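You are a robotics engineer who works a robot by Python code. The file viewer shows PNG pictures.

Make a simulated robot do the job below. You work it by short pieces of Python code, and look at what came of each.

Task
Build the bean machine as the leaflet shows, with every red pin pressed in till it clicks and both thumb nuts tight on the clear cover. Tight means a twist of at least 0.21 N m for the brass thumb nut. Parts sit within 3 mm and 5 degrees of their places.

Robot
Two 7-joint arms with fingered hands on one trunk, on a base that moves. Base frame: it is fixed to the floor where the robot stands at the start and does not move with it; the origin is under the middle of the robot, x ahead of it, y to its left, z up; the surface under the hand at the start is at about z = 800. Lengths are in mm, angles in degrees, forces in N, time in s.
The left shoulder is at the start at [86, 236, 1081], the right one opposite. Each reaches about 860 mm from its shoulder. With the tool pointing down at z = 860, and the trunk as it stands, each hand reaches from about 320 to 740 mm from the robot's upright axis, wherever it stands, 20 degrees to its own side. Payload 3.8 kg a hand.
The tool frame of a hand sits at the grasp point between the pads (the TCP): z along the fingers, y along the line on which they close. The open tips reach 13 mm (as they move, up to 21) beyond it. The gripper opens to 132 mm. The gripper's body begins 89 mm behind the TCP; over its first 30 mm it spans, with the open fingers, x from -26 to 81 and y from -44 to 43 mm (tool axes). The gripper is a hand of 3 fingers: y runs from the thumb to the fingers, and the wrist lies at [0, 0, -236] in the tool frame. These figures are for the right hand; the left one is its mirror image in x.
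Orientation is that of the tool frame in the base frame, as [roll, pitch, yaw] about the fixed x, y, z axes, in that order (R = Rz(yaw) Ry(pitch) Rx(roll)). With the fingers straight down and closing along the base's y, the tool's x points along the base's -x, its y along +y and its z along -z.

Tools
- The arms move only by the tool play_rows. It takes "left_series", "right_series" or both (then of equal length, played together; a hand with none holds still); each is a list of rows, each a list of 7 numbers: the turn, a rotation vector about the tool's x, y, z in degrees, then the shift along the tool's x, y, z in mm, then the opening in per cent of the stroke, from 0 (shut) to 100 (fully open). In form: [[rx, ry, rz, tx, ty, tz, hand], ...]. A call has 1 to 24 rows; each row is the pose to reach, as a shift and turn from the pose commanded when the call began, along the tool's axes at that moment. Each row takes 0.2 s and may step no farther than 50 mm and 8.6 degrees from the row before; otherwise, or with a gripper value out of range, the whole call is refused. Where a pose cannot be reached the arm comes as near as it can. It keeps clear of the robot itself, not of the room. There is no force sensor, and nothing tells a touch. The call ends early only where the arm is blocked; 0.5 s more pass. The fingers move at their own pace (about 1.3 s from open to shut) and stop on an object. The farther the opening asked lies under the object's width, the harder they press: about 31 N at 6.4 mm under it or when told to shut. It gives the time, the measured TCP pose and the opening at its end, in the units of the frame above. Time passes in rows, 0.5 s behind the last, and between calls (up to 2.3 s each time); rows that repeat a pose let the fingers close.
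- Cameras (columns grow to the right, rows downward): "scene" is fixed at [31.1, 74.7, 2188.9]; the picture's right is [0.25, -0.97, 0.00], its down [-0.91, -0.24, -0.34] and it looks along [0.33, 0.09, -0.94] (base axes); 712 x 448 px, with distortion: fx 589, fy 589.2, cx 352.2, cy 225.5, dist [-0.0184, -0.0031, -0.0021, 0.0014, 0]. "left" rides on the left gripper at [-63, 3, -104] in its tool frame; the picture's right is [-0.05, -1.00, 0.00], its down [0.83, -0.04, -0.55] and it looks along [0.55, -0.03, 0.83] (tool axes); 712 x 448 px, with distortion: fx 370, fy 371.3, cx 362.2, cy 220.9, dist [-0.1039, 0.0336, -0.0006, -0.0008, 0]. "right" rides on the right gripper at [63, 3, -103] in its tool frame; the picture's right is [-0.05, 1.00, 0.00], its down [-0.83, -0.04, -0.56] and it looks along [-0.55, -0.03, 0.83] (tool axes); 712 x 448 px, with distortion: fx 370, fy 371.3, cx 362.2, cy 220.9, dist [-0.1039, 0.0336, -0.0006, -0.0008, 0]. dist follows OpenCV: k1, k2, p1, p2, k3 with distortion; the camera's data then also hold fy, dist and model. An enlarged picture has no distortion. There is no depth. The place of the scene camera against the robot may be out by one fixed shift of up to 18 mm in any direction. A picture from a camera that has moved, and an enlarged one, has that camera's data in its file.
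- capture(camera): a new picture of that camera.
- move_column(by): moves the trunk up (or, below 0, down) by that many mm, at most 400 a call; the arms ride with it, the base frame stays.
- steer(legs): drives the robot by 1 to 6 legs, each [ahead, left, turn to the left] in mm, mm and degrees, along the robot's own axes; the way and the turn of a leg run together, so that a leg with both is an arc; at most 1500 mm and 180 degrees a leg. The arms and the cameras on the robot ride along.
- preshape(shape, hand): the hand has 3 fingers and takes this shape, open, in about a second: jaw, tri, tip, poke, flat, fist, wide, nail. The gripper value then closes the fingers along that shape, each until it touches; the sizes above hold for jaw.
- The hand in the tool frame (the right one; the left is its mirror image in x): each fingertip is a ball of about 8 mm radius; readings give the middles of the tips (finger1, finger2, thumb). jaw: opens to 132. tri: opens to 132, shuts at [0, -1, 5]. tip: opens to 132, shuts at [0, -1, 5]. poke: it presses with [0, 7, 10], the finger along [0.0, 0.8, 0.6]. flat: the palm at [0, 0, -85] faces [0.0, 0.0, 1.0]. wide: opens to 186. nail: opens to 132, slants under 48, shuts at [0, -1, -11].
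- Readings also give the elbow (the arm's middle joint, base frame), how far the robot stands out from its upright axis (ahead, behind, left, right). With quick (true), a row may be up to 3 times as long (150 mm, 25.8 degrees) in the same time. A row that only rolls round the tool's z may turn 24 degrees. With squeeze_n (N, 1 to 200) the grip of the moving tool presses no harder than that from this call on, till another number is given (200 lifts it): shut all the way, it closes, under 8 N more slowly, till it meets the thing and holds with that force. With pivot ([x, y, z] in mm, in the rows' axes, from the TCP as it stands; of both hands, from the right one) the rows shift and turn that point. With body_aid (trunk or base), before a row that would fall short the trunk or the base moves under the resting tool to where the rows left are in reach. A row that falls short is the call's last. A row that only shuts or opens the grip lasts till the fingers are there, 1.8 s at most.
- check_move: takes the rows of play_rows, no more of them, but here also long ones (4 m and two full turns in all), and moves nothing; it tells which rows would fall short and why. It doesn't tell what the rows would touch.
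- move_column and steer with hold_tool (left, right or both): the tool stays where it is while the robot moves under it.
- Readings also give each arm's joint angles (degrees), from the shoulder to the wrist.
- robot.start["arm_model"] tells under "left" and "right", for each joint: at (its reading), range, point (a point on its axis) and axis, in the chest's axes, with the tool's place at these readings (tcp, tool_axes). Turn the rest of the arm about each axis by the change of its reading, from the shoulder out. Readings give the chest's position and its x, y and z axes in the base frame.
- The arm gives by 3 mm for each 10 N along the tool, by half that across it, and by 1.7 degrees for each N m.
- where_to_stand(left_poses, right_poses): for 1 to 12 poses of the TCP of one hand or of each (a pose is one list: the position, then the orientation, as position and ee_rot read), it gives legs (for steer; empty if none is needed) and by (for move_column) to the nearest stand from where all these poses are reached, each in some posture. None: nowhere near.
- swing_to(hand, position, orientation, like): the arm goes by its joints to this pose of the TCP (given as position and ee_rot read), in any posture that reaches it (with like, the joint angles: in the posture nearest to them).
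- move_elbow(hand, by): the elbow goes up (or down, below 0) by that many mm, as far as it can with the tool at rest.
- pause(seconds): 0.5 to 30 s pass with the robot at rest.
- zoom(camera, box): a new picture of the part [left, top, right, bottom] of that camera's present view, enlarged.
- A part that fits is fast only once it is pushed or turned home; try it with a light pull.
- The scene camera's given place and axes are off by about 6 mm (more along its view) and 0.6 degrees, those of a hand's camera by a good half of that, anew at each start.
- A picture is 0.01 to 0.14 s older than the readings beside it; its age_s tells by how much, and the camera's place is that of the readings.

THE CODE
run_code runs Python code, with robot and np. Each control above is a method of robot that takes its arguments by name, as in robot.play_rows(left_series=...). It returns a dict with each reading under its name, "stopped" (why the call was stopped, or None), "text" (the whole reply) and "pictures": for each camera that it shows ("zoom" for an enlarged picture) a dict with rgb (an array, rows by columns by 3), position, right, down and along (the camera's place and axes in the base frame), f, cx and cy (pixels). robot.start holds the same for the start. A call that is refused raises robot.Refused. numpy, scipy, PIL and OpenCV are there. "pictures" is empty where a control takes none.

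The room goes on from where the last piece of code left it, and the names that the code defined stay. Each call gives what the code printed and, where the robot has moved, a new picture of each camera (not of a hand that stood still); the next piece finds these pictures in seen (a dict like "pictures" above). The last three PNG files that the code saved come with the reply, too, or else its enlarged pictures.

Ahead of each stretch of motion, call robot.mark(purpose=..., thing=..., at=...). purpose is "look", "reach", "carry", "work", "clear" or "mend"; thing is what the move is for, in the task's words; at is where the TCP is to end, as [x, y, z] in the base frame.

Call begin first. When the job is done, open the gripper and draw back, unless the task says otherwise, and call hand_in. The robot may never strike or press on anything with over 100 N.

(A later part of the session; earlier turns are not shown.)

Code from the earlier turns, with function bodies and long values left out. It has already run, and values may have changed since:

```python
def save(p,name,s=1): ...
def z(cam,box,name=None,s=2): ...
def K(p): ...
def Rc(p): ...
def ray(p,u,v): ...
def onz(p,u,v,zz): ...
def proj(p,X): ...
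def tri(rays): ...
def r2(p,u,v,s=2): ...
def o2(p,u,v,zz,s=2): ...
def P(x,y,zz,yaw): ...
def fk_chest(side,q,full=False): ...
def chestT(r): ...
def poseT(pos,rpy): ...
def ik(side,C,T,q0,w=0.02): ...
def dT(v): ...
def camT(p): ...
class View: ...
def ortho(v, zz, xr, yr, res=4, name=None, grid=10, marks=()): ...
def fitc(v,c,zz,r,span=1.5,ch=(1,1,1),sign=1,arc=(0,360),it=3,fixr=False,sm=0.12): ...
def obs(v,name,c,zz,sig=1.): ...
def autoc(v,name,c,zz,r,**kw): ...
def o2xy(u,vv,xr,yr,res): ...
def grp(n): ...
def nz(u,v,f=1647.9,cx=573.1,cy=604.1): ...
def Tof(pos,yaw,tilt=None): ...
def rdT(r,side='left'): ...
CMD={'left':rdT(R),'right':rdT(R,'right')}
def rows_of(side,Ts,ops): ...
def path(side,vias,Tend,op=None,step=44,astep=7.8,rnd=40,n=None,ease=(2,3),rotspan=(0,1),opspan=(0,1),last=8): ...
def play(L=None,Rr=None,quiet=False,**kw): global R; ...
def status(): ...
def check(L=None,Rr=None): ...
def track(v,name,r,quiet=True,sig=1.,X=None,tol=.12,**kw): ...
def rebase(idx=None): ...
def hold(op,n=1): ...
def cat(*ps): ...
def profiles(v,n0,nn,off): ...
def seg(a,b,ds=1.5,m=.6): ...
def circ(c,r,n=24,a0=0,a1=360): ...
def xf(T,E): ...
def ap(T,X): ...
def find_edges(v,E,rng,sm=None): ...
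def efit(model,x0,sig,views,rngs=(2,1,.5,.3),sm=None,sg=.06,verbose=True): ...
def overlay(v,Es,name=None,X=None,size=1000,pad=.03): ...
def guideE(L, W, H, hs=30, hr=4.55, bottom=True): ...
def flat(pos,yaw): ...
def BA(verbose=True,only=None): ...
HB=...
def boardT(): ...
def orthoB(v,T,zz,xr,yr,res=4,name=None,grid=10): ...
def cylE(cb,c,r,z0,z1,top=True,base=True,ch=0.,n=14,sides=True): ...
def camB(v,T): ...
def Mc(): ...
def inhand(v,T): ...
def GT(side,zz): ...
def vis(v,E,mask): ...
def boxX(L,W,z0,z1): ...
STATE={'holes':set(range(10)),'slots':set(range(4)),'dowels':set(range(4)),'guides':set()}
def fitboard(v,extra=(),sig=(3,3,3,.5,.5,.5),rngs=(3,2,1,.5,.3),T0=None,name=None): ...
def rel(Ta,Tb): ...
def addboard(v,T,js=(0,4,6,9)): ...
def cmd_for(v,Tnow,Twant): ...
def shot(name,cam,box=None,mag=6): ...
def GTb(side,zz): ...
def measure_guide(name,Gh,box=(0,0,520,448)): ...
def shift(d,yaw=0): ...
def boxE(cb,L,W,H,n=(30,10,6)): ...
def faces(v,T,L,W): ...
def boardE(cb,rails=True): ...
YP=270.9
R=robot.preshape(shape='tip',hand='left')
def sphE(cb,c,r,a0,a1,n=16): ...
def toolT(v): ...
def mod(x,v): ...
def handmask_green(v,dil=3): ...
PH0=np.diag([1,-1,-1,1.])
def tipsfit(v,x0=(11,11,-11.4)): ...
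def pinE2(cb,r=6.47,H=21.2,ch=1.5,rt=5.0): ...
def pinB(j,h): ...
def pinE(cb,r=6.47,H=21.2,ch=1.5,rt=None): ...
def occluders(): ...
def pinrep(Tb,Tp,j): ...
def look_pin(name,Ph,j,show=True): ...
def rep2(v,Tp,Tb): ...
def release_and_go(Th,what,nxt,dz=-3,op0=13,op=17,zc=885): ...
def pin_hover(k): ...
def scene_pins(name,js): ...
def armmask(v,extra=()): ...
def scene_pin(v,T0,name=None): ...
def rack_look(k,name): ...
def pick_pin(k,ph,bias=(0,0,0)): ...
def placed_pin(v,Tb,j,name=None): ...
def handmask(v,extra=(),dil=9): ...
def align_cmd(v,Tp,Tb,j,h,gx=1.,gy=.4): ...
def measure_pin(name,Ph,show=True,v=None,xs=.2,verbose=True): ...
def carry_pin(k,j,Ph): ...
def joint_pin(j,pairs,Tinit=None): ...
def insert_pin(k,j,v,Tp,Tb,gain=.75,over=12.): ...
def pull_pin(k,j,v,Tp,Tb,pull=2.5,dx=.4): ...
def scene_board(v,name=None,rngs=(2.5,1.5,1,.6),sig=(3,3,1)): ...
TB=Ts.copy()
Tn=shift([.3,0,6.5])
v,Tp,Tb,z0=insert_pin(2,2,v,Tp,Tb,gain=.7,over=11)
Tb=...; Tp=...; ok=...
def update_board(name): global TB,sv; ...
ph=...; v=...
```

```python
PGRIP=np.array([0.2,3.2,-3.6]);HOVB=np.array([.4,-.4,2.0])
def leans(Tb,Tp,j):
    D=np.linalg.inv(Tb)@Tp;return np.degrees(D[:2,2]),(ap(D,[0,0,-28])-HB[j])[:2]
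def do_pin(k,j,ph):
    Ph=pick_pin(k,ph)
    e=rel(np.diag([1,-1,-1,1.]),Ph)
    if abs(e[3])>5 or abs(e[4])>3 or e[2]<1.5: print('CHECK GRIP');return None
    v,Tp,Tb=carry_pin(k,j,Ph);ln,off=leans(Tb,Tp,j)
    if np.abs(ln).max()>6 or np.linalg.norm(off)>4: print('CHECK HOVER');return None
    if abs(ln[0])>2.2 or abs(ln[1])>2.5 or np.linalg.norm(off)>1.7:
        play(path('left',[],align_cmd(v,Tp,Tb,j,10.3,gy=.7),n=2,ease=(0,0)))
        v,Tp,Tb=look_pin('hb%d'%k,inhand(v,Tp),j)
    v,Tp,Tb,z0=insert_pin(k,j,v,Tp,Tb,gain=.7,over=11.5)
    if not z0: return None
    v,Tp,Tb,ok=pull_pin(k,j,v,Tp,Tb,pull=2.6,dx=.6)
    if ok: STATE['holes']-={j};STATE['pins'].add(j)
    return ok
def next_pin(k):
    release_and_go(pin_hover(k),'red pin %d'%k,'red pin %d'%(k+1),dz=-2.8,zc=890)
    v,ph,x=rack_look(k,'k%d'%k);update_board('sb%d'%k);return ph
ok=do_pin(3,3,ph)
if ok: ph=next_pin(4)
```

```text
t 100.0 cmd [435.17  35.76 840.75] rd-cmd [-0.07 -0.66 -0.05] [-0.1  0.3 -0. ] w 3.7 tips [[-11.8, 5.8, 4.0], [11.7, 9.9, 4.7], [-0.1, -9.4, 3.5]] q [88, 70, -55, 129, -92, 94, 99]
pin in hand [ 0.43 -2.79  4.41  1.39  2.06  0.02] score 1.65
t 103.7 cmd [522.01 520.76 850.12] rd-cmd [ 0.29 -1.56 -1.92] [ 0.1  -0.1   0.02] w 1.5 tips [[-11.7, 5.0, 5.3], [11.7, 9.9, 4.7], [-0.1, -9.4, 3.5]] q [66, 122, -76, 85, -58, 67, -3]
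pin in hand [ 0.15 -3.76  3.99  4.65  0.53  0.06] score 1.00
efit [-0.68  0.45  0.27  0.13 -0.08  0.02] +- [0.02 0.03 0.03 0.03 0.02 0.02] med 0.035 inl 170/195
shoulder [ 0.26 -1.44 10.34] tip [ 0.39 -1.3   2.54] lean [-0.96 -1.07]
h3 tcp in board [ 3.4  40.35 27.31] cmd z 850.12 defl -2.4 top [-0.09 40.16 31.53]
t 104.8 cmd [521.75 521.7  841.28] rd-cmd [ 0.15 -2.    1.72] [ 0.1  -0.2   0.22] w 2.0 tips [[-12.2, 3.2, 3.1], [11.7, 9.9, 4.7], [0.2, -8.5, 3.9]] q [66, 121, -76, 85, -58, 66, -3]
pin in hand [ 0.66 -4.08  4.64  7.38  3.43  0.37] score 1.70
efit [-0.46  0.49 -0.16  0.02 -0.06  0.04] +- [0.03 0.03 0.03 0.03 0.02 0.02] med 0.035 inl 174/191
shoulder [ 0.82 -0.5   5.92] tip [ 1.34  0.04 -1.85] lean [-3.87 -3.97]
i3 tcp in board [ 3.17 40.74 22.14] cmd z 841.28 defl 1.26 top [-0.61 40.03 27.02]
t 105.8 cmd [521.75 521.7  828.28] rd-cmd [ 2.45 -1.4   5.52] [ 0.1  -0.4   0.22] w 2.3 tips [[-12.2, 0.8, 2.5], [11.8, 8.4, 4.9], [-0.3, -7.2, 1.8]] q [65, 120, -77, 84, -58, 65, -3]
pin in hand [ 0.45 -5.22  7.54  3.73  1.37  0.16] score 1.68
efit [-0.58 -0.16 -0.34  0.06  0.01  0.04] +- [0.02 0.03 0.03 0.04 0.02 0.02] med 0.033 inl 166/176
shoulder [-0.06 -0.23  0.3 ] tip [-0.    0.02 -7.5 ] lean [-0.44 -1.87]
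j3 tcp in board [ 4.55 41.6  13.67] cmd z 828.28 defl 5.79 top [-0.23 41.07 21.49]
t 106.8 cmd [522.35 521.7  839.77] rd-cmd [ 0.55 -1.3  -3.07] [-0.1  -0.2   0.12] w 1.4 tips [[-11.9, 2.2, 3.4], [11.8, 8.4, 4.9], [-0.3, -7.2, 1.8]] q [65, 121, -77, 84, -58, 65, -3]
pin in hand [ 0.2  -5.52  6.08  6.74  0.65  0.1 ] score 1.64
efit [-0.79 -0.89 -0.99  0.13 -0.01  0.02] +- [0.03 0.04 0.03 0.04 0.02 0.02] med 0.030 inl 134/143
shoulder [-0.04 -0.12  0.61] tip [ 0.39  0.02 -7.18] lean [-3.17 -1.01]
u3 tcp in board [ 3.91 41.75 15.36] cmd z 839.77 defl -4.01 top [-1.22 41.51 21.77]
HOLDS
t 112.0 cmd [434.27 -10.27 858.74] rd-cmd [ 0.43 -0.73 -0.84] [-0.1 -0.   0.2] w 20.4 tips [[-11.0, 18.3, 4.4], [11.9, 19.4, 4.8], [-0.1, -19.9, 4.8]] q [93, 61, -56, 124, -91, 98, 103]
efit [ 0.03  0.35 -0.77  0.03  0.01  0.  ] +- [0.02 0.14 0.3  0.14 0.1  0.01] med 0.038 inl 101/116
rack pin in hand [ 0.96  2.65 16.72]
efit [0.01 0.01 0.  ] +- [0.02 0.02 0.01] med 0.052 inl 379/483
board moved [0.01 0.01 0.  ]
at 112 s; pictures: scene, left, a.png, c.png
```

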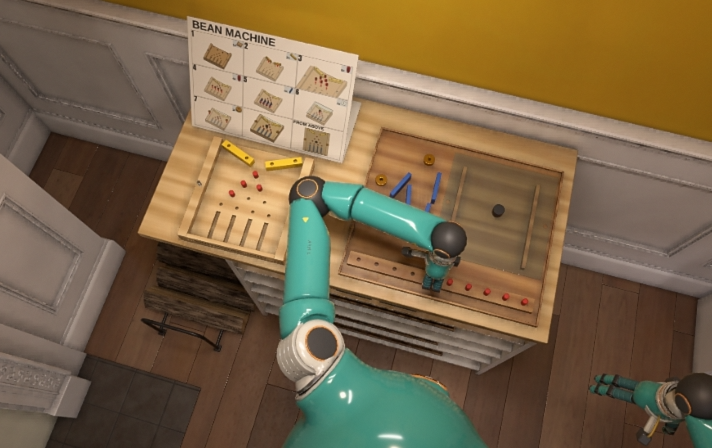

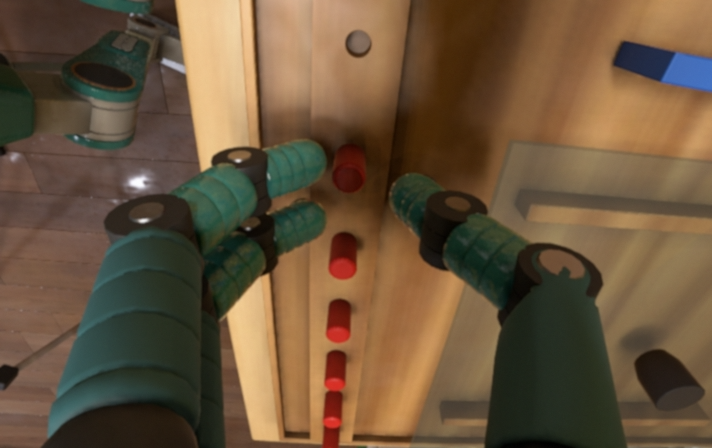

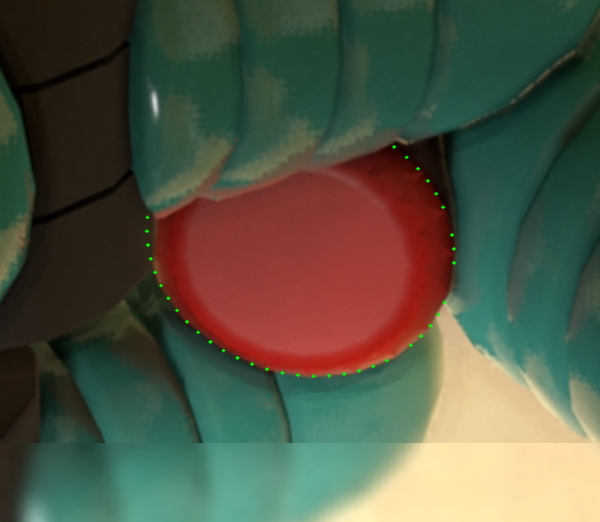

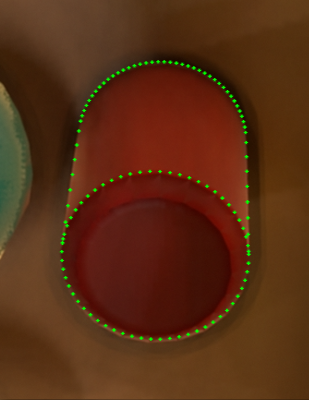

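```python
PGRIP=np.array([-0.1,3.0,-3.4]);SQ=7.5
def pick_pin(k,ph):
    Tg=CMD['left']@dT([*(ph-PGRIP),0,0,0])
    robot.mark(purpose='reach',thing='red pin %d'%(k+1),at=Tg[:3,3].tolist())
    p=path('left',[[*Tg[:2,3],CMD['left'][2,3]-6]],Tg,n=3,ease=(0,1),rnd=3)
    play(cat(p,([Tg,Tg],[9,0])),squeeze_n=SQ)
    v,Tp=measure_pin('g%d'%k,PH0);return inhand(v,Tp)
Ph=pick_pin(4,ph)
v,Tp,Tb=carry_pin(4,4,Ph)
```

```text
t 114.9 cmd [434.63 -11.33 838.62] rd-cmd [ 0.57 -0.37 -0.22] [-0.1  0.1  0.2] w 2.4 tips [[-12.3, 10.1, 4.4], [12.0, 7.8, 5.8], [0.2, -9.3, 3.8]] q [91, 60, -57, 124, -94, 97, 103]
pin in hand [-0.04 -3.54  3.41  2.49 -0.51 -0.01] score 1.78
t 118.7 cmd [522.44 478.76 851.12] rd-cmd [ 1.06  0.04 -0.22] [ 0.   -0.2  -0.19] w 2.4 tips [[-12.3, 10.1, 4.4], [12.0, 7.8, 5.8], [0.2, -9.3, 3.8]] q [65, 123, -71, 92, -60, 67, 5]
pin in hand [-0.13 -3.45  4.07  2.94 -0.87 -0.04] score 1.81
efit [-0.26 -0.34 -1.32 -0.3  -0.13  0.05] +- [0.04 0.04 0.05 0.04 0.02 0.02] med 0.061 inl 118/154
shoulder [ 0.21 -0.38 12.47] tip [ 0.13 -0.41  4.67] lean [0.61 0.2 ]
h4 tcp in board [ 3.63 -0.4  29.39] cmd z 851.12 defl -1.33 top [ 0.44 -0.3  33.67]
at 119 s; pictures: scene, left, a.png
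```

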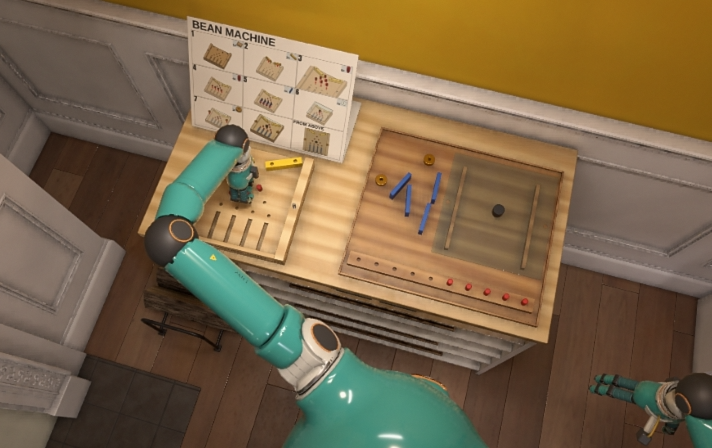

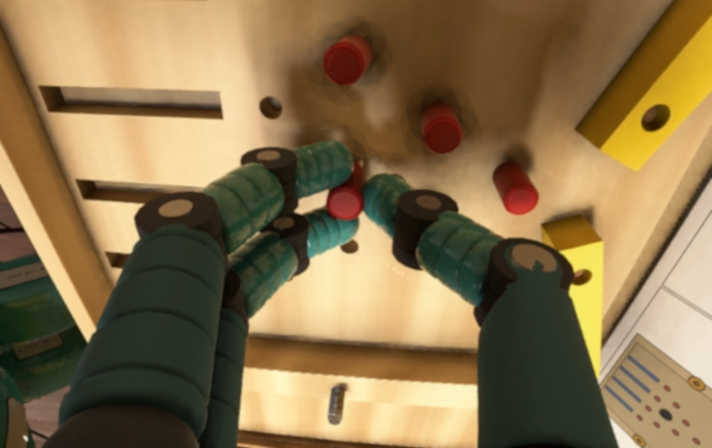

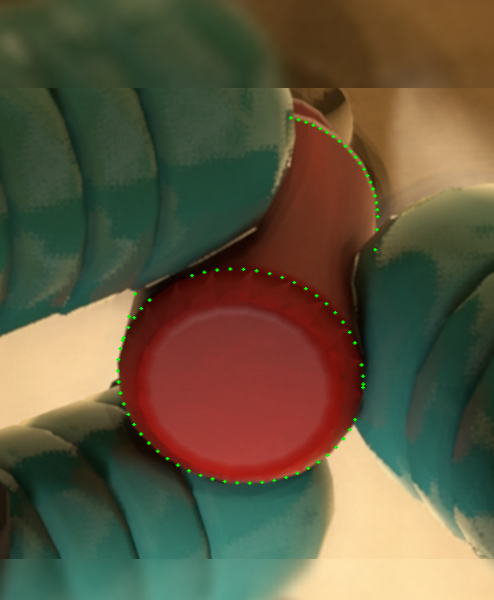

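```python
for j in (3,1,0): placed_pin(v,Tb,j)
def finish_pin(k,j,v,Tp,Tb):
    v,Tp,Tb,z0=insert_pin(k,j,v,Tp,Tb,gain=.7,over=11.)
    if not z0: return None
    v,Tp,Tb,ok=pull_pin(k,j,v,Tp,Tb,pull=2.3,dx=.7)
    if ok: STATE['holes']-={j};STATE['pins'].add(j)
    return ok
ok=finish_pin(4,4,v,Tp,Tb)
if ok: ph=next_pin(5)
```

```text
placed pin 3 n 116 sdz 0.41 shoulder [-0.37 -0.    1.47] tip [-0.03  0.05 -6.32] lean [-2.54 -0.38]
placed pin 1 n 116 sdz 0.25 shoulder [-0.1   0.11  0.88] tip [ 0.2   0.13 -6.91] lean [-2.15 -0.12]
placed pin 0 n 116 sdz 0.21 shoulder [-0.02 -0.02  0.48] tip [ 0.2   0.14 -7.31] lean [-1.64 -1.23]
t 119.8 cmd [522.34 479.04 840.15] rd-cmd [ 0.26 -0.44  2.15] [ 0.   -0.4  -0.19] w 3.6 tips [[-12.3, 10.1, 4.4], [11.4, 6.4, 3.7], [0.6, -8.6, 2.7]] q [64, 122, -72, 92, -61, 65, 5]
pin in hand [-0.2  -4.01  5.68  4.53  0.09  0.02] score 1.77
efit [-0.23  0.54 -0.97 -0.35 -0.17  0.08] +- [0.04 0.04 0.05 0.04 0.02 0.02] med 0.057 inl 123/161
shoulder [ 0.05 -0.15  5.57] tip [ 0.2  -0.03 -2.23] lean [-1.13 -0.88]
i4 tcp in board [ 3.29 -0.61 20.84] cmd z 840.15 defl 1.1 top [-0.37 -0.48 26.76]
t 120.8 cmd [522.34 479.04 827.65] rd-cmd [2.06 1.26 5.65] [ 0.   -0.6  -0.29] w 3.5 tips [[-12.3, 10.1, 4.4], [12.0, 4.8, 3.5], [0.0, -7.1, 2.1]] q [64, 121, -72, 92, -61, 64, 5]
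pin in hand [-0.52 -5.03  8.85  3.84 -2.92 -0.19] score 1.89
efit [-0.88  0.21  0.19  0.   -0.14  0.08] +- [0.04 0.03 0.05 0.05 0.02 0.02] med 0.035 inl 139/167
shoulder [ 0.34 -0.47  0.38] tip [ 0.43 -0.8  -7.41] lean [-0.66  2.37]
j4 tcp in board [ 4.63 -0.05 12.44] cmd z 827.65 defl 5.2 top [ 0.09  0.4  21.57]
t 121.7 cmd [523.04 479.04 838.24] rd-cmd [ 2.46 -1.34 -2.84] [-0.1  -0.2  -0.19] w 2.8 tips [[-12.3, 10.1, 4.4], [11.0, 4.6, 3.7], [-0.3, -8.5, 2.9]] q [64, 121, -72, 92, -61, 64, 5]
pin in hand [-0.55 -5.32  7.26  4.26 -2.97 -0.2 ] score 1.85
efit [ 0.13 -0.36 -0.21 -0.34 -0.27  0.05] +- [0.04 0.04 0.06 0.04 0.02 0.02] med 0.063 inl 126/168
shoulder [ 0.32 -0.32  0.58] tip [ 0.41 -0.62 -7.21] lean [-0.67  2.19]
u4 tcp in board [ 4.93  0.03 14.18] cmd z 838.24 defl -3.66 top [ 0.07  0.49 21.76]
HOLDS
t 127.0 cmd [433.67 -55.26 858.74] rd-cmd [ 0.43 -0.44 -1.44] [0.3  0.11 0.2 ] w 20.2 tips [[-11.9, 18.6, 4.9], [11.8, 19.2, 5.7], [-0.2, -20.1, 5.5]] q [96, 53, -58, 118, -93, 100, 106]
efit [-0.81 -0.64 -1.4   0.03 -0.1  -0.  ] +- [0.02 0.14 0.27 0.14 0.1  0.01] med 0.037 inl 100/116
rack pin in hand [ 0.8   2.05 17.01]
efit [ 0.    0.01 -0.  ] +- [0.02 0.02 0.01] med 0.052 inl 403/505
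board moved [ 0.    0.01 -0.  ]
at 127 s; pictures: scene, left, a.png, c.png
```

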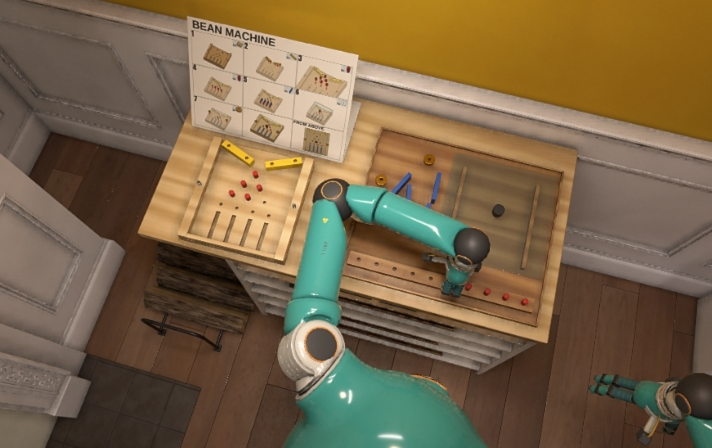

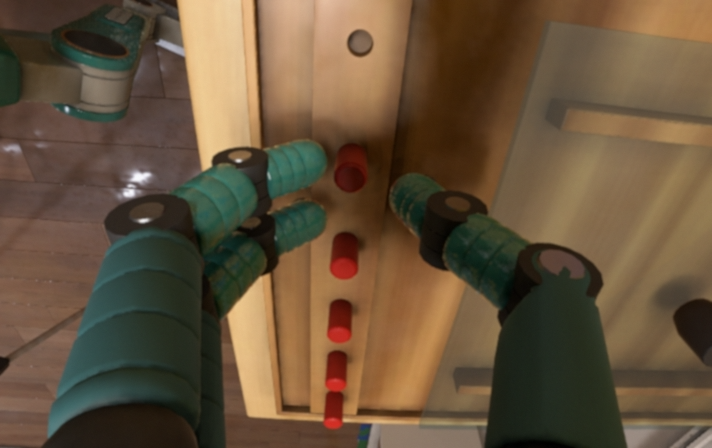

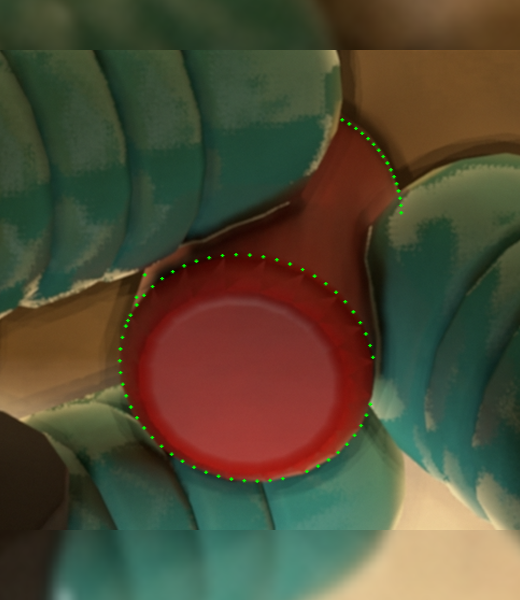

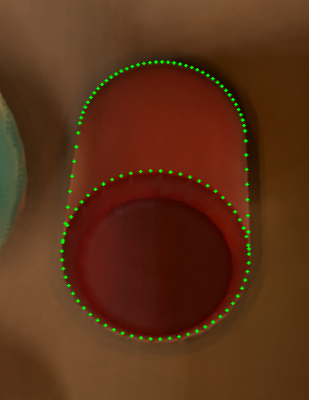

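```python
PGRIP=np.array([0.05,3.0,-3.0]);SQ=7.9
def do_pin(k,j,ph,look=()):
    Ph=pick_pin(k,ph)
    e=rel(np.diag([1,-1,-1,1.]),Ph)
    if abs(e[3])>5 or abs(e[4])>3 or e[2]<1.2: print('CHECK GRIP');return None
    v,Tp,Tb=carry_pin(k,j,Ph);ln,off=leans(Tb,Tp,j);v.Tb=Tb
    for i in look: placed_pin(v,Tb,i)
    if np.abs(ln).max()>6 or np.linalg.norm(off)>4: print('CHECK HOVER');return None
    if abs(ln[0])>2.2 or abs(ln[1])>2.5 or np.linalg.norm(off)>1.7:
        play(path('left',[],align_cmd(v,Tp,Tb,j,10.3,gy=.7),n=2,ease=(0,0)))
        v,Tp,Tb=look_pin('hb%d'%k,inhand(v,Tp),j)
    return finish_pin(k,j,v,Tp,Tb)
sv.coverX(ap(TB,HB),6,pad=8);sb5=sv;TB5s=TB.copy()
ok=do_pin(5,5,ph,look=(4,2,0,1))
```

```text
t 129.4 cmd [434.63 -55.99 838.72] rd-cmd [ 1.47 -0.61 -0.12] [0.2 0.1 0.2] w 5.7 tips [[-12.0, 9.5, 5.4], [11.9, 9.2, 4.3], [-0.2, -9.2, 2.7]] q [94, 53, -59, 118, -95, 98, 105]
pin in hand [ 0.02 -3.14  3.51 -0.53  0.03 -0.  ] score 1.76
t 133.2 cmd [522.8  436.77 851.01] rd-cmd [ 0.8  -0.37 -2.41] [ 0.   -0.    0.22] w 4.6 tips [[-12.0, 9.5, 5.4], [12.0, 9.0, 4.3], [0.4, -8.1, 2.9]] q [69, 122, -70, 99, -65, 68, 14]
pin in hand [-0.22 -4.38  4.01  4.11 -1.25 -0.07] score 1.83
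efit [ 0.09  1.36 -0.96 -0.2  -0.15  0.01] +- [0.05 0.03 0.08 0.05 0.02 0.02] med 0.047 inl 109/138
shoulder [-1.89  0.28 11.14] tip [-1.85  0.21  3.34] lean [-0.31  0.53]
h5 tcp in board [  2.1  -41.68  28.04] cmd z 851.01 defl -2.57 top [ -2.01 -41.52  32.34]
placed pin 4 n 116 sdz 0.25 shoulder [-0.08  0.1   0.59] tip [ 0.21 -0.01 -7.2 ] lean [-2.13  0.8 ]
placed pin 2 n 116 sdz 0.25 shoulder [-0.32  0.11  1.04] tip [ 0.25  0.12 -6.74] lean [-4.21 -0.1 ]
placed pin 0 n 116 sdz 0.24 shoulder [ 0.32 -0.17 -0.45] tip [ 0.46  0.01 -8.24] lean [-1.04 -1.36]
placed pin 1 n 47 sdz 0.92 shoulder [0.02 0.04 0.33] tip [ 0.3   0.04 -7.46] lean [-2.09  0.02]
t 133.8 cmd [524.79 436.41 850.16] rd-cmd [ 0.31  0.19 -0.76] [-0.17 -0.31  0.22] w 4.6 tips [[-12.0, 9.5, 5.4], [12.0, 9.0, 4.3], [0.4, -8.1, 2.9]] q [69, 122, -70, 98, -65, 68, 14]
pin in hand [-0.21 -4.39  4.01  4.15 -1.15 -0.06] score 1.79
efit [-0.53  0.05 -0.12 -0.18 -0.1   0.08] +- [0.05 0.04 0.07 0.05 0.02 0.02] med 0.034 inl 110/129
shoulder [ 0.71  0.02 11.14] tip [ 0.77 -0.05  3.34] lean [-0.43  0.48]
t 134.9 cmd [524.26 436.43 840.52] rd-cmd [ 0.34 -0.73  1.78] [ 0.03 -0.01  0.32] w 4.6 tips [[-12.0, 9.5, 5.4], [12.3, 7.9, 4.2], [0.4, -8.1, 2.9]] q [68, 121, -70, 98, -66, 67, 15]
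pin in hand [-0.28 -4.66  5.17  4.11 -0.44 -0.01] score 1.76
efit [-0.27 -0.42 -0.29 -0.21 -0.12  0.06] +- [0.04 0.03 0.08 0.05 0.02 0.02] med 0.046 inl 120/142
shoulder [ 0.14 -0.1   5.  ] tip [ 0.15 -0.01 -2.79] lean [-0.08 -0.64]
i5 tcp in board [  4.4  -42.49  20.71] cmd z 840.52 defl 0.6 top [  0.12 -42.33  26.2 ]
t 136.0 cmd [524.26 436.43 828.02] rd-cmd [ 0.94 -0.23  4.28] [ 0.13 -0.11  0.32] w 5.3 tips [[-12.0, 9.5, 5.4], [12.3, 7.9, 4.2], [0.0, -6.5, 1.6]] q [67, 120, -70, 98, -66, 66, 15]
pin in hand [-0.4  -5.38  8.85  3.41 -1.99 -0.11] score 1.92
efit [ 0.72  0.34  0.29 -0.02 -0.15  0.09] +- [0.06 0.03 0.12 0.07 0.02 0.02] med 0.033 inl 115/135
shoulder [ 0.29 -0.56  0.12] tip [ 0.2  -0.69 -7.67] lean [0.64 0.95]
j5 tcp in board [  5.27 -42.43  12.11] cmd z 828.02 defl 4.49 top [  0.53 -42.21  21.32]
t 136.8 cmd [524.96 436.43 837.91] rd-cmd [ 0.24 -0.73 -2.41] [0.23 0.2  0.23] w 4.1 tips [[-12.0, 9.5, 5.4], [12.2, 7.7, 5.3], [-0.7, -8.0, 2.7]] q [67, 120, -70, 98, -66, 67, 15]
pin in hand [-0.38 -5.42  6.92  4.37 -1.67 -0.09] score 1.88
efit [-0.28  0.52  0.37 -0.01 -0.15  0.03] +- [0.05 0.03 0.11 0.07 0.02 0.02] med 0.033 inl 118/140
shoulder [ 0.2  -0.55  0.11] tip [ 0.21 -0.65 -7.69] lean [-0.04  0.68]
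u5 tcp in board [  5.07 -42.54  14.  ] cmd z 837.91 defl -3.51 top [  0.19 -42.3   21.31]
HOLDS
at 137 s; pictures: scene, left, a.png
```

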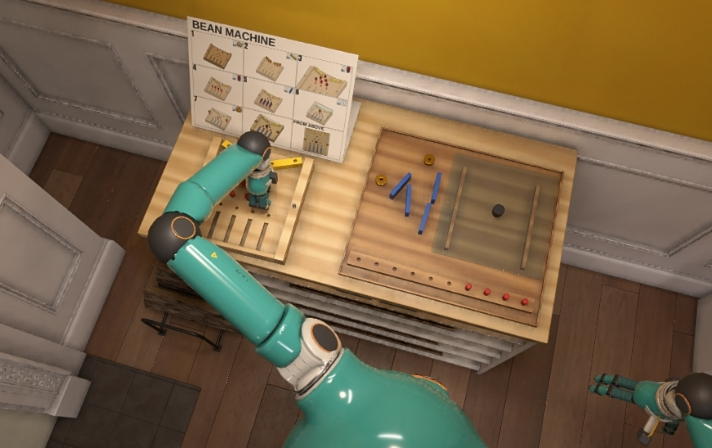

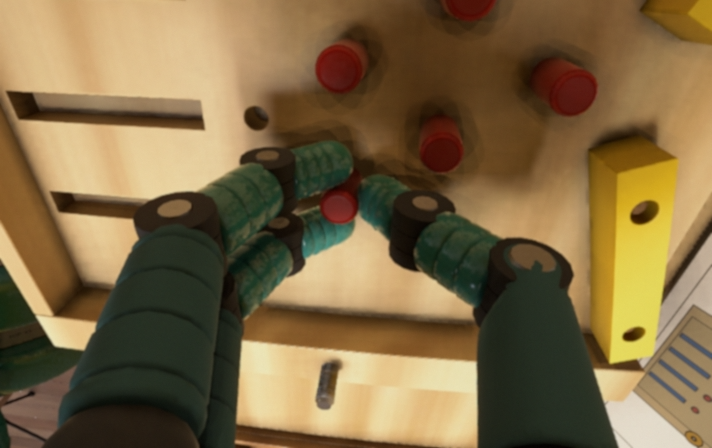

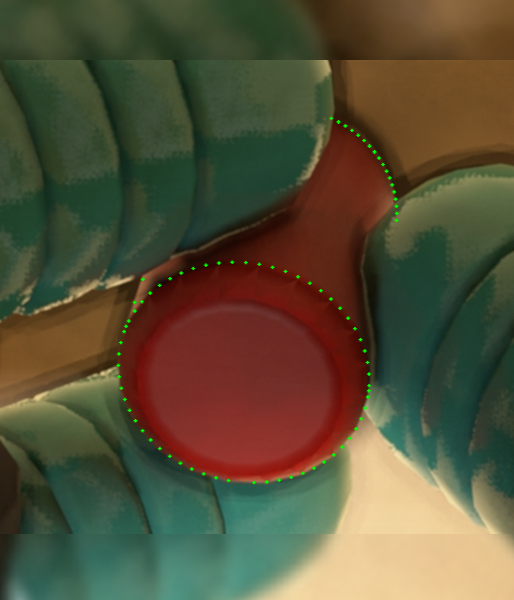

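```python
T1=shift([0,0,-2.5])
robot.mark(purpose='clear',thing='red pin 6',at=T1[:3,3].tolist())
play(([T1,T1],[0,13]),quiet=True)
def top_pose(j,h,dx=0.): return Tof(ap(TB,HB[j]+[dx,0,0])+[0,0,21.2+8+2+h]+np.array([-.5,0,0]),YP)
Th=top_pose(2,8);c=CMD['left'][:3,3]
robot.mark(purpose='reach',thing='top of red pin 3',at=Th[:3,3].tolist())
play(path('left',[[c[0],c[1],Th[2,3]+2]],Th,step=20,rnd=8,op=0,opspan=(.45,.7),rotspan=(.3,1),ease=(1,2)),squeeze_n=200)
def look_board(name):
    v=shot(name,'left');mask=handmask(v,occluders());E=xf(TB,boardE(camB(v,TB)));uv=v.px(E[vis(v,E,mask),:3])
    cand=[(x0,y0) for x0 in np.linspace(0,534,5) for y0 in np.linspace(0,336,5)]
    for _ in range(10):
        n=[((uv[:,0]>x0+4)&(uv[:,0]<x0+174)&(uv[:,1]>y0+4)&(uv[:,1]<y0+108)) for x0,y0 in cand];i=int(np.argmax([a.sum() for a in n]))
        if n[i].sum()<5: break
        v.add([*cand[i],cand[i][0]+178,cand[i][1]+112]);uv=uv[~n[i]]
    Tb=fitboard(v,occluders(),rngs=(3,2,1,.5,.3));v.Tb=Tb;t_=ap(np.linalg.inv(Tb),toolT(v)[:3,3]);print(name,'tcp in board',t_,'defl %.2f'%(t_[2]-v.cmd[2,3]+820.4));return v,Tb,t_
v,Tb,t_=look_board('t2')
```

```text
t 139.7 cmd [549.69 458.48 859.59] rd-cmd [ 0.81  0.72 -1.49] [-0.3  -0.01  0.3 ] w 0.0 tips [[-12.4, 5.2, 4.4], [11.8, 4.9, 3.7], [0.2, -4.8, 3.0]] q [68, 121, -69, 92, -63, 66, 9]
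efit [-0.02 -0.15 -1.32 -0.19 -0.14  0.04] +- [0.03 0.03 0.04 0.05 0.03 0.02] med 0.038 inl 162/186
t2 tcp in board [ 30.26 -20.38  36.7 ] defl -2.50
at 140 s; pictures: scene, left, 969_zoom.png, 970_zoom.png, 971_zoom.png
```

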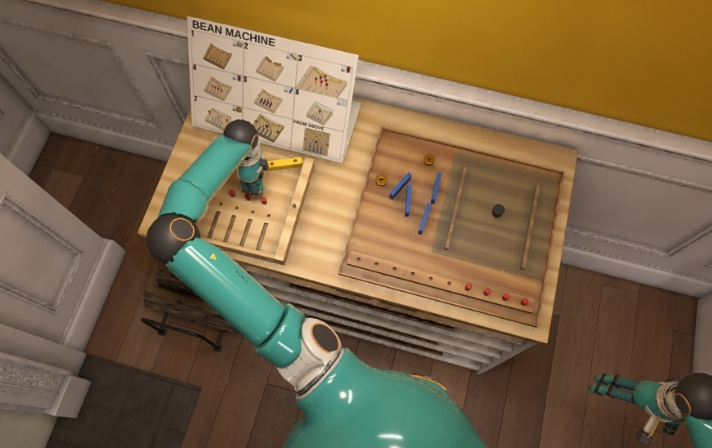

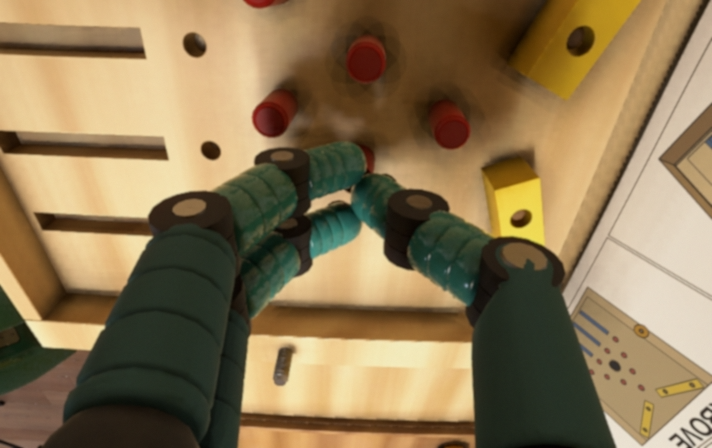

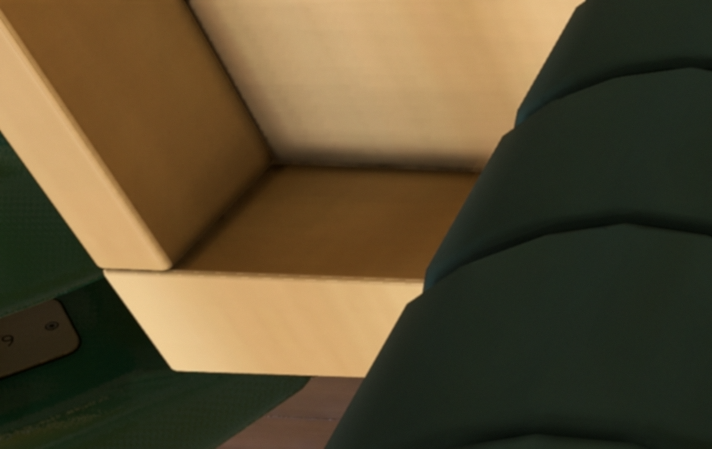

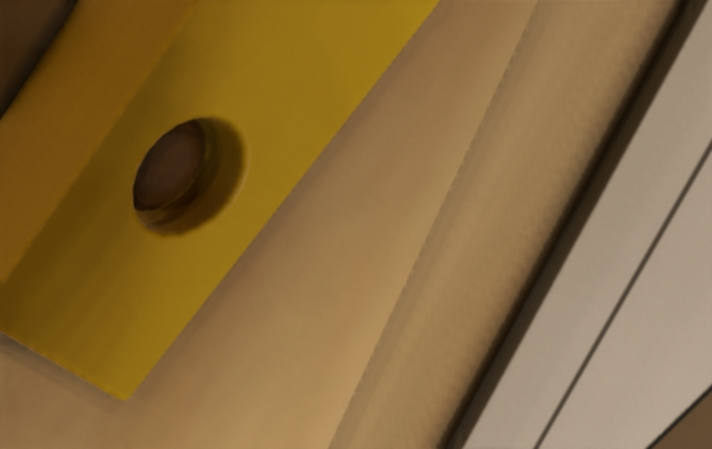

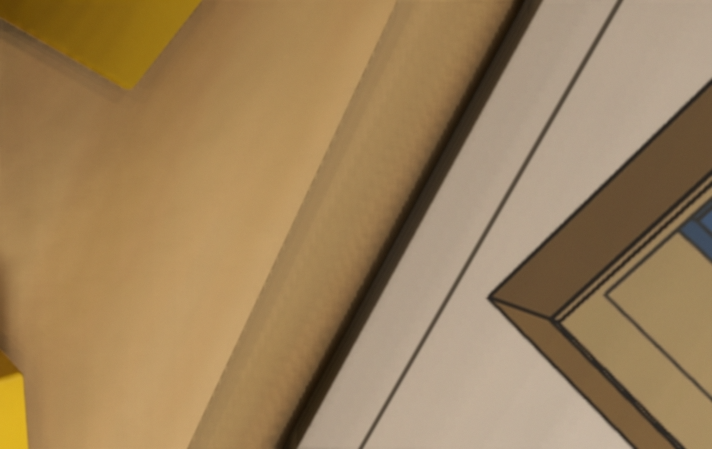

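```python
for j in (0,1,4): placed_pin(v,Tb,j)
T1=shift(TB[:3,:3]@np.array([-2.7,-.5,-2.]));T2=T1.copy();T2[2,3]-=17
robot.mark(purpose='work',thing='press red pin 3 home',at=T2[:3,3].tolist())
play(cat(([T1],[0]),([T1@dT([0,0,d,0,0,0]) for d in (4,9,14,17)],[0]*4)))
v,Tb,t_=look_board('t2p');z('left',[290,130,410,240],'a.png',1.5);
```

```text
placed pin 0 n 116 sdz 0.27 shoulder [ 0.16 -0.32 -0.7 ] tip [ 0.32 -0.14 -8.49] lean [-1.13 -1.35]
placed pin 1 n 116 sdz 0.26 shoulder [-0.08  0.03  0.66] tip [ 0.21  0.01 -7.13] lean [-2.11  0.11]
placed pin 4 n 102 sdz 0.26 shoulder [-0.08  0.06  0.33] tip [ 0.21 -0.03 -7.46] lean [-2.09  0.65]
t 141.1 cmd [547.   457.95 840.59] rd-cmd [1.7  0.35 8.91] [ 0.01 -0.5   0.3 ] w 0.0 tips [[-11.7, -0.2, 3.1], [11.9, -0.3, 2.0], [0.2, 3.1, -2.5]] q [67, 121, -70, 93, -63, 64, 10]
efit [-0.75  0.33 -0.1  -0.3  -0.23 -0.  ] +- [0.04 0.03 0.05 0.05 0.03 0.02] med 0.039 inl 147/168
t2p tcp in board [ 28.76 -21.61  28.53] defl 8.34
at 141 s; pictures: scene, left, a.png
```

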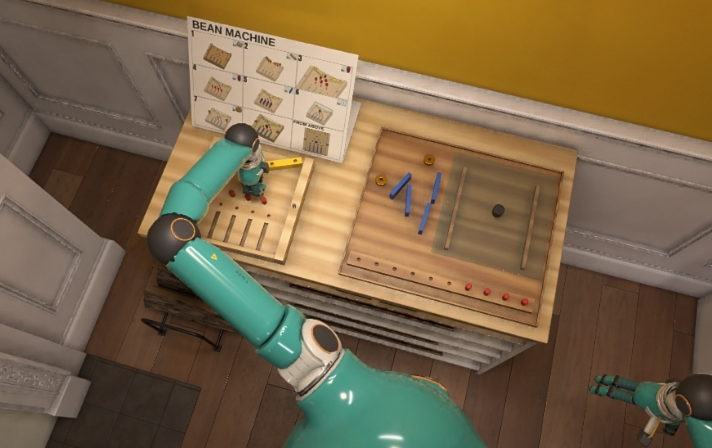

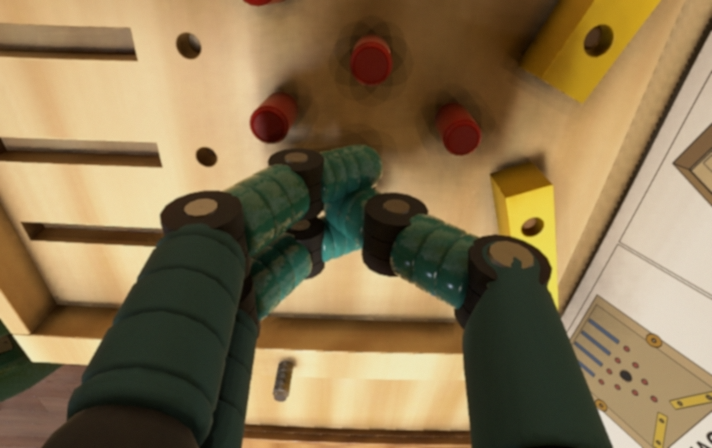

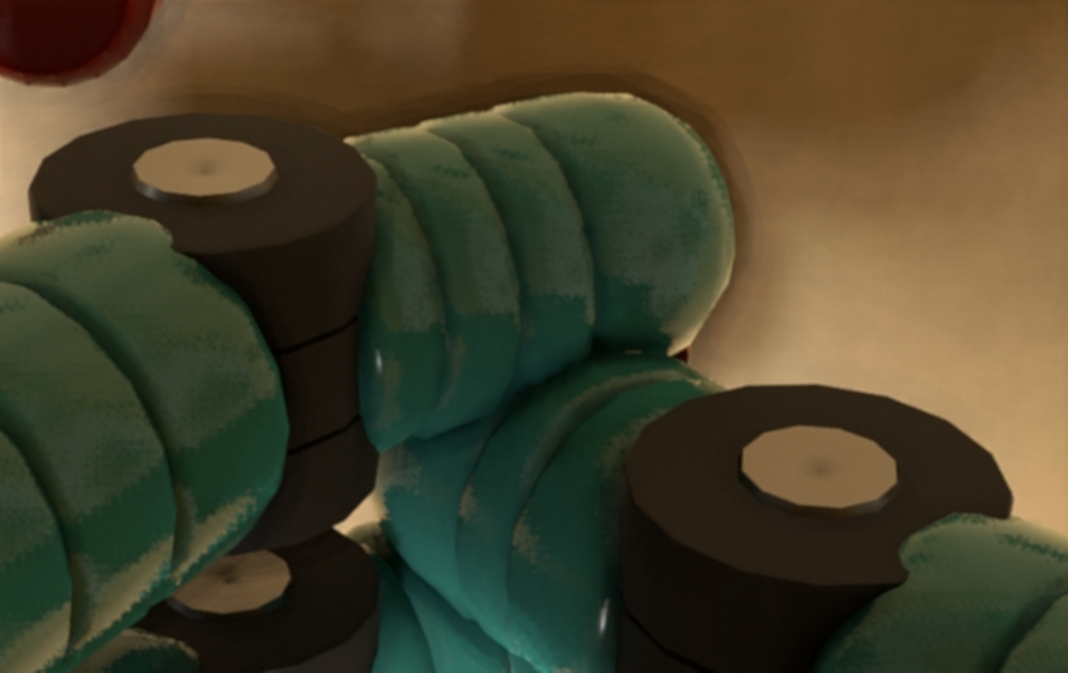

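```python
T2=shift([0,0,-5])
play(([T2],[0]))
def top_pose(j,h): return Tof(ap(TB,HB[j])+[0,0,21.2+8+2+h]+np.array([0.2,-.5,0]),YP)
Th=top_pose(5,5);c=CMD['left'][:3,3]
robot.mark(purpose='reach',thing='top of red pin 6',at=Th[:3,3].tolist())
play(path('left',[[c[0],c[1],Th[2,3]+5]],Th,step=20,rnd=6,ease=(1,1)))
v,Tb,t_=look_board('t5')
for j in (2,0,1,4): placed_pin(v,Tb,j,'a.png' if j==2 else None)
```

```text
t 141.6 cmd [547.   457.95 835.59] rd-cmd [ 3.    0.35 14.31] [ 0.01 -0.6   0.3 ] w 0.0 tips [[-11.7, 0.4, 1.6], [11.9, -0.3, 2.0], [0.9, 3.8, -1.9]] q [67, 120, -70, 92, -63, 64, 10]
t 142.8 cmd [518.57 436.7  856.59] rd-cmd [ 1.83 -1.5  -2.09] [-0.1 -0.   0.2] w 0.0 tips [[-12.2, -0.6, 1.9], [12.0, -1.1, 1.7], [0.2, 2.4, -1.0]] q [70, 125, -72, 102, -64, 63, 14]
efit [-0.79 -0.56 -0.29 -0.13 -0.06  0.16] +- [0.05 0.04 0.05 0.04 0.02 0.02] med 0.040 inl 109/129
t5 tcp in board [  0.31 -42.65  33.95] defl -2.24
placed pin 2 n 116 sdz 0.27 shoulder [ 0.   -0.56 -0.52] tip [ 0.44 -0.27 -8.3 ] lean [-3.23 -2.11]
placed pin 0 n 116 sdz 0.25 shoulder [ 0.33 -0.36 -0.29] tip [ 0.48 -0.21 -8.09] lean [-1.15 -1.16]
placed pin 1 n 40 sdz 1.11 shoulder [ 0.26 -0.19 -0.48] tip [ 0.55 -0.2  -8.27] lean [-2.13  0.08]
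placed pin 4 n 116 sdz 0.24 shoulder [ 0.02 -0.08  0.47] tip [ 0.29 -0.19 -7.32] lean [-1.99  0.82]
at 143 s; pictures: scene, left, a.png
```

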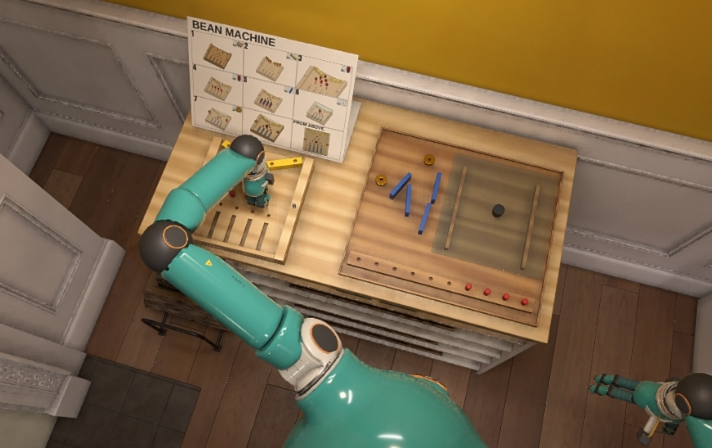

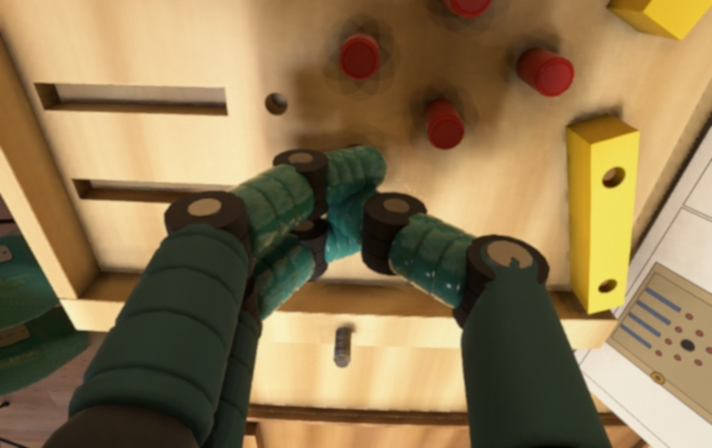

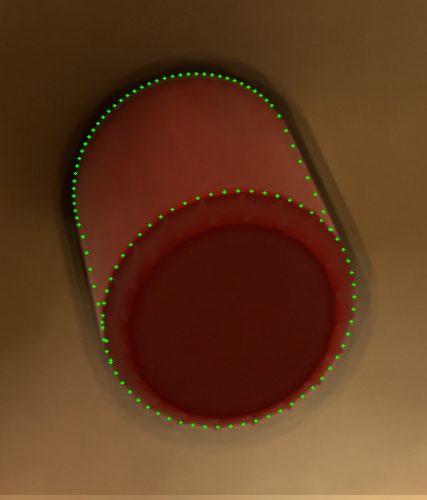

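```python
def top_pose(j,h): return Tof(ap(TB,HB[j]+[2.6,0,0])+[0,0,21.2+8+2+h]+np.array([0.2,-.2,0]),YP)
def press_top(j,t_,nxt=None,zp=836.5):
    d=HB[j][:2]+[2.6,0]-t_[:2];T1=shift(TB[:3,:3]@np.array([.75*d[0],.75*d[1],-2.]));z1=T1[2,3]
    Ts=[T1]
    for zz in (848,841,zp,zp):
        T=T1.copy();T[2,3]=zz;Ts.append(T)
    robot.mark(purpose='work',thing='press red pin %d home'%(j+1),at=Ts[-1][:3,3].tolist())
    play((Ts[:4],[0]*4),quiet=True);print('pin',j,'force about %.0f N'%((R['left_position'][2]-zp+1.3)/.3),R['left_fingertips'])
    if nxt is not None:
        Th=top_pose(nxt,5);c=CMD['left'][:3,3]
        robot.mark(purpose='reach',thing='top of red pin %d'%(nxt+1),at=Th[:3,3].tolist())
        play(path('left',[[c[0],c[1],Th[2,3]+5]],Th,step=20,rnd=6,ease=(1,1)),quiet=True)
        return look_board('tt%d'%nxt)
seq=[5,4,3,1,0,2]
for a,b in zip(seq[:-1],seq[1:]):
    v,Tb,t_=press_top(a,t_,b)
    if np.linalg.norm(HB[b][:2]+[2.6,0]-t_[:2])>4: print('CHECK');break
for j in (0,1,4): placed_pin(v,Tb,j)
```

```text
pin 5 force about 44 N [[-12.2, -0.6, 1.9], [11.9, -0.7, 1.6], [0.0, 6.8, -3.0]]
efit [ 0.94 -0.56  0.09 -0.28 -0.13 -0.1 ] +- [0.04 0.04 0.04 0.03 0.02 0.03] med 0.059 inl 126/158
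tt4 tcp in board [ 1.97 -0.93 34.41] defl -1.78
pin 4 force about 46 N [[-12.2, -0.6, 3.2], [12.0, -1.2, 2.9], [-0.3, 6.9, -3.3]]
efit [ 0.89 -0.15  0.88 -0.08  0.01  0.06] +- [0.03 0.03 0.03 0.03 0.02 0.02] med 0.053 inl 142/163
tt3 tcp in board [ 0.82 41.59 34.7 ] defl -1.49
pin 3 force about 46 N [[-12.2, 0.2, 3.2], [12.3, -0.2, 3.4], [0.1, 5.0, -2.2]]
efit [ 0.54 -0.69  0.23 -0.12 -0.15  0.05] +- [0.03 0.03 0.03 0.03 0.02 0.02] med 0.048 inl 172/194
tt1 tcp in board [32.4  21.21 34.77] defl -1.43
pin 1 force about 46 N [[-11.7, -0.7, 1.8], [12.4, -0.9, 2.5], [-0.3, 5.7, -2.9]]
efit [-0.34 -0.26 -0.63 -0.09 -0.12 -0.06] +- [0.05 0.05 0.05 0.04 0.05 0.06] med 0.039 inl 112/131
tt0 tcp in board [64.35 -0.78 34.01] defl -2.19
pin 0 force about 48 N [[-12.0, -1.0, 2.5], [12.1, -0.9, 2.5], [-0.3, 6.1, -3.7]]
efit [-1.53  0.66 -0.25 -0.03 -0.12  0.1 ] +- [0.05 0.04 0.06 0.08 0.04 0.03] med 0.031 inl 135/149
tt2 tcp in board [ 33.21 -21.68  33.96] defl -2.24
placed pin 0 n 116 sdz 0.28 shoulder [-0.02 -0.15 -0.43] tip [ 0.29 -0.13 -8.22] lean [-2.34 -0.15]
placed pin 1 n 116 sdz 0.24 shoulder [-0.14  0.04  0.54] tip [ 0.17  0.06 -7.25] lean [-2.29 -0.12]
placed pin 4 n 116 sdz 0.22 shoulder [0.01 0.06 0.39] tip [ 0.08  0.04 -7.41] lean [-0.55  0.11]
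at 163 s; pictures: scene, left, 1053_zoom.png, 1054_zoom.png, 1055_zoom.png
```

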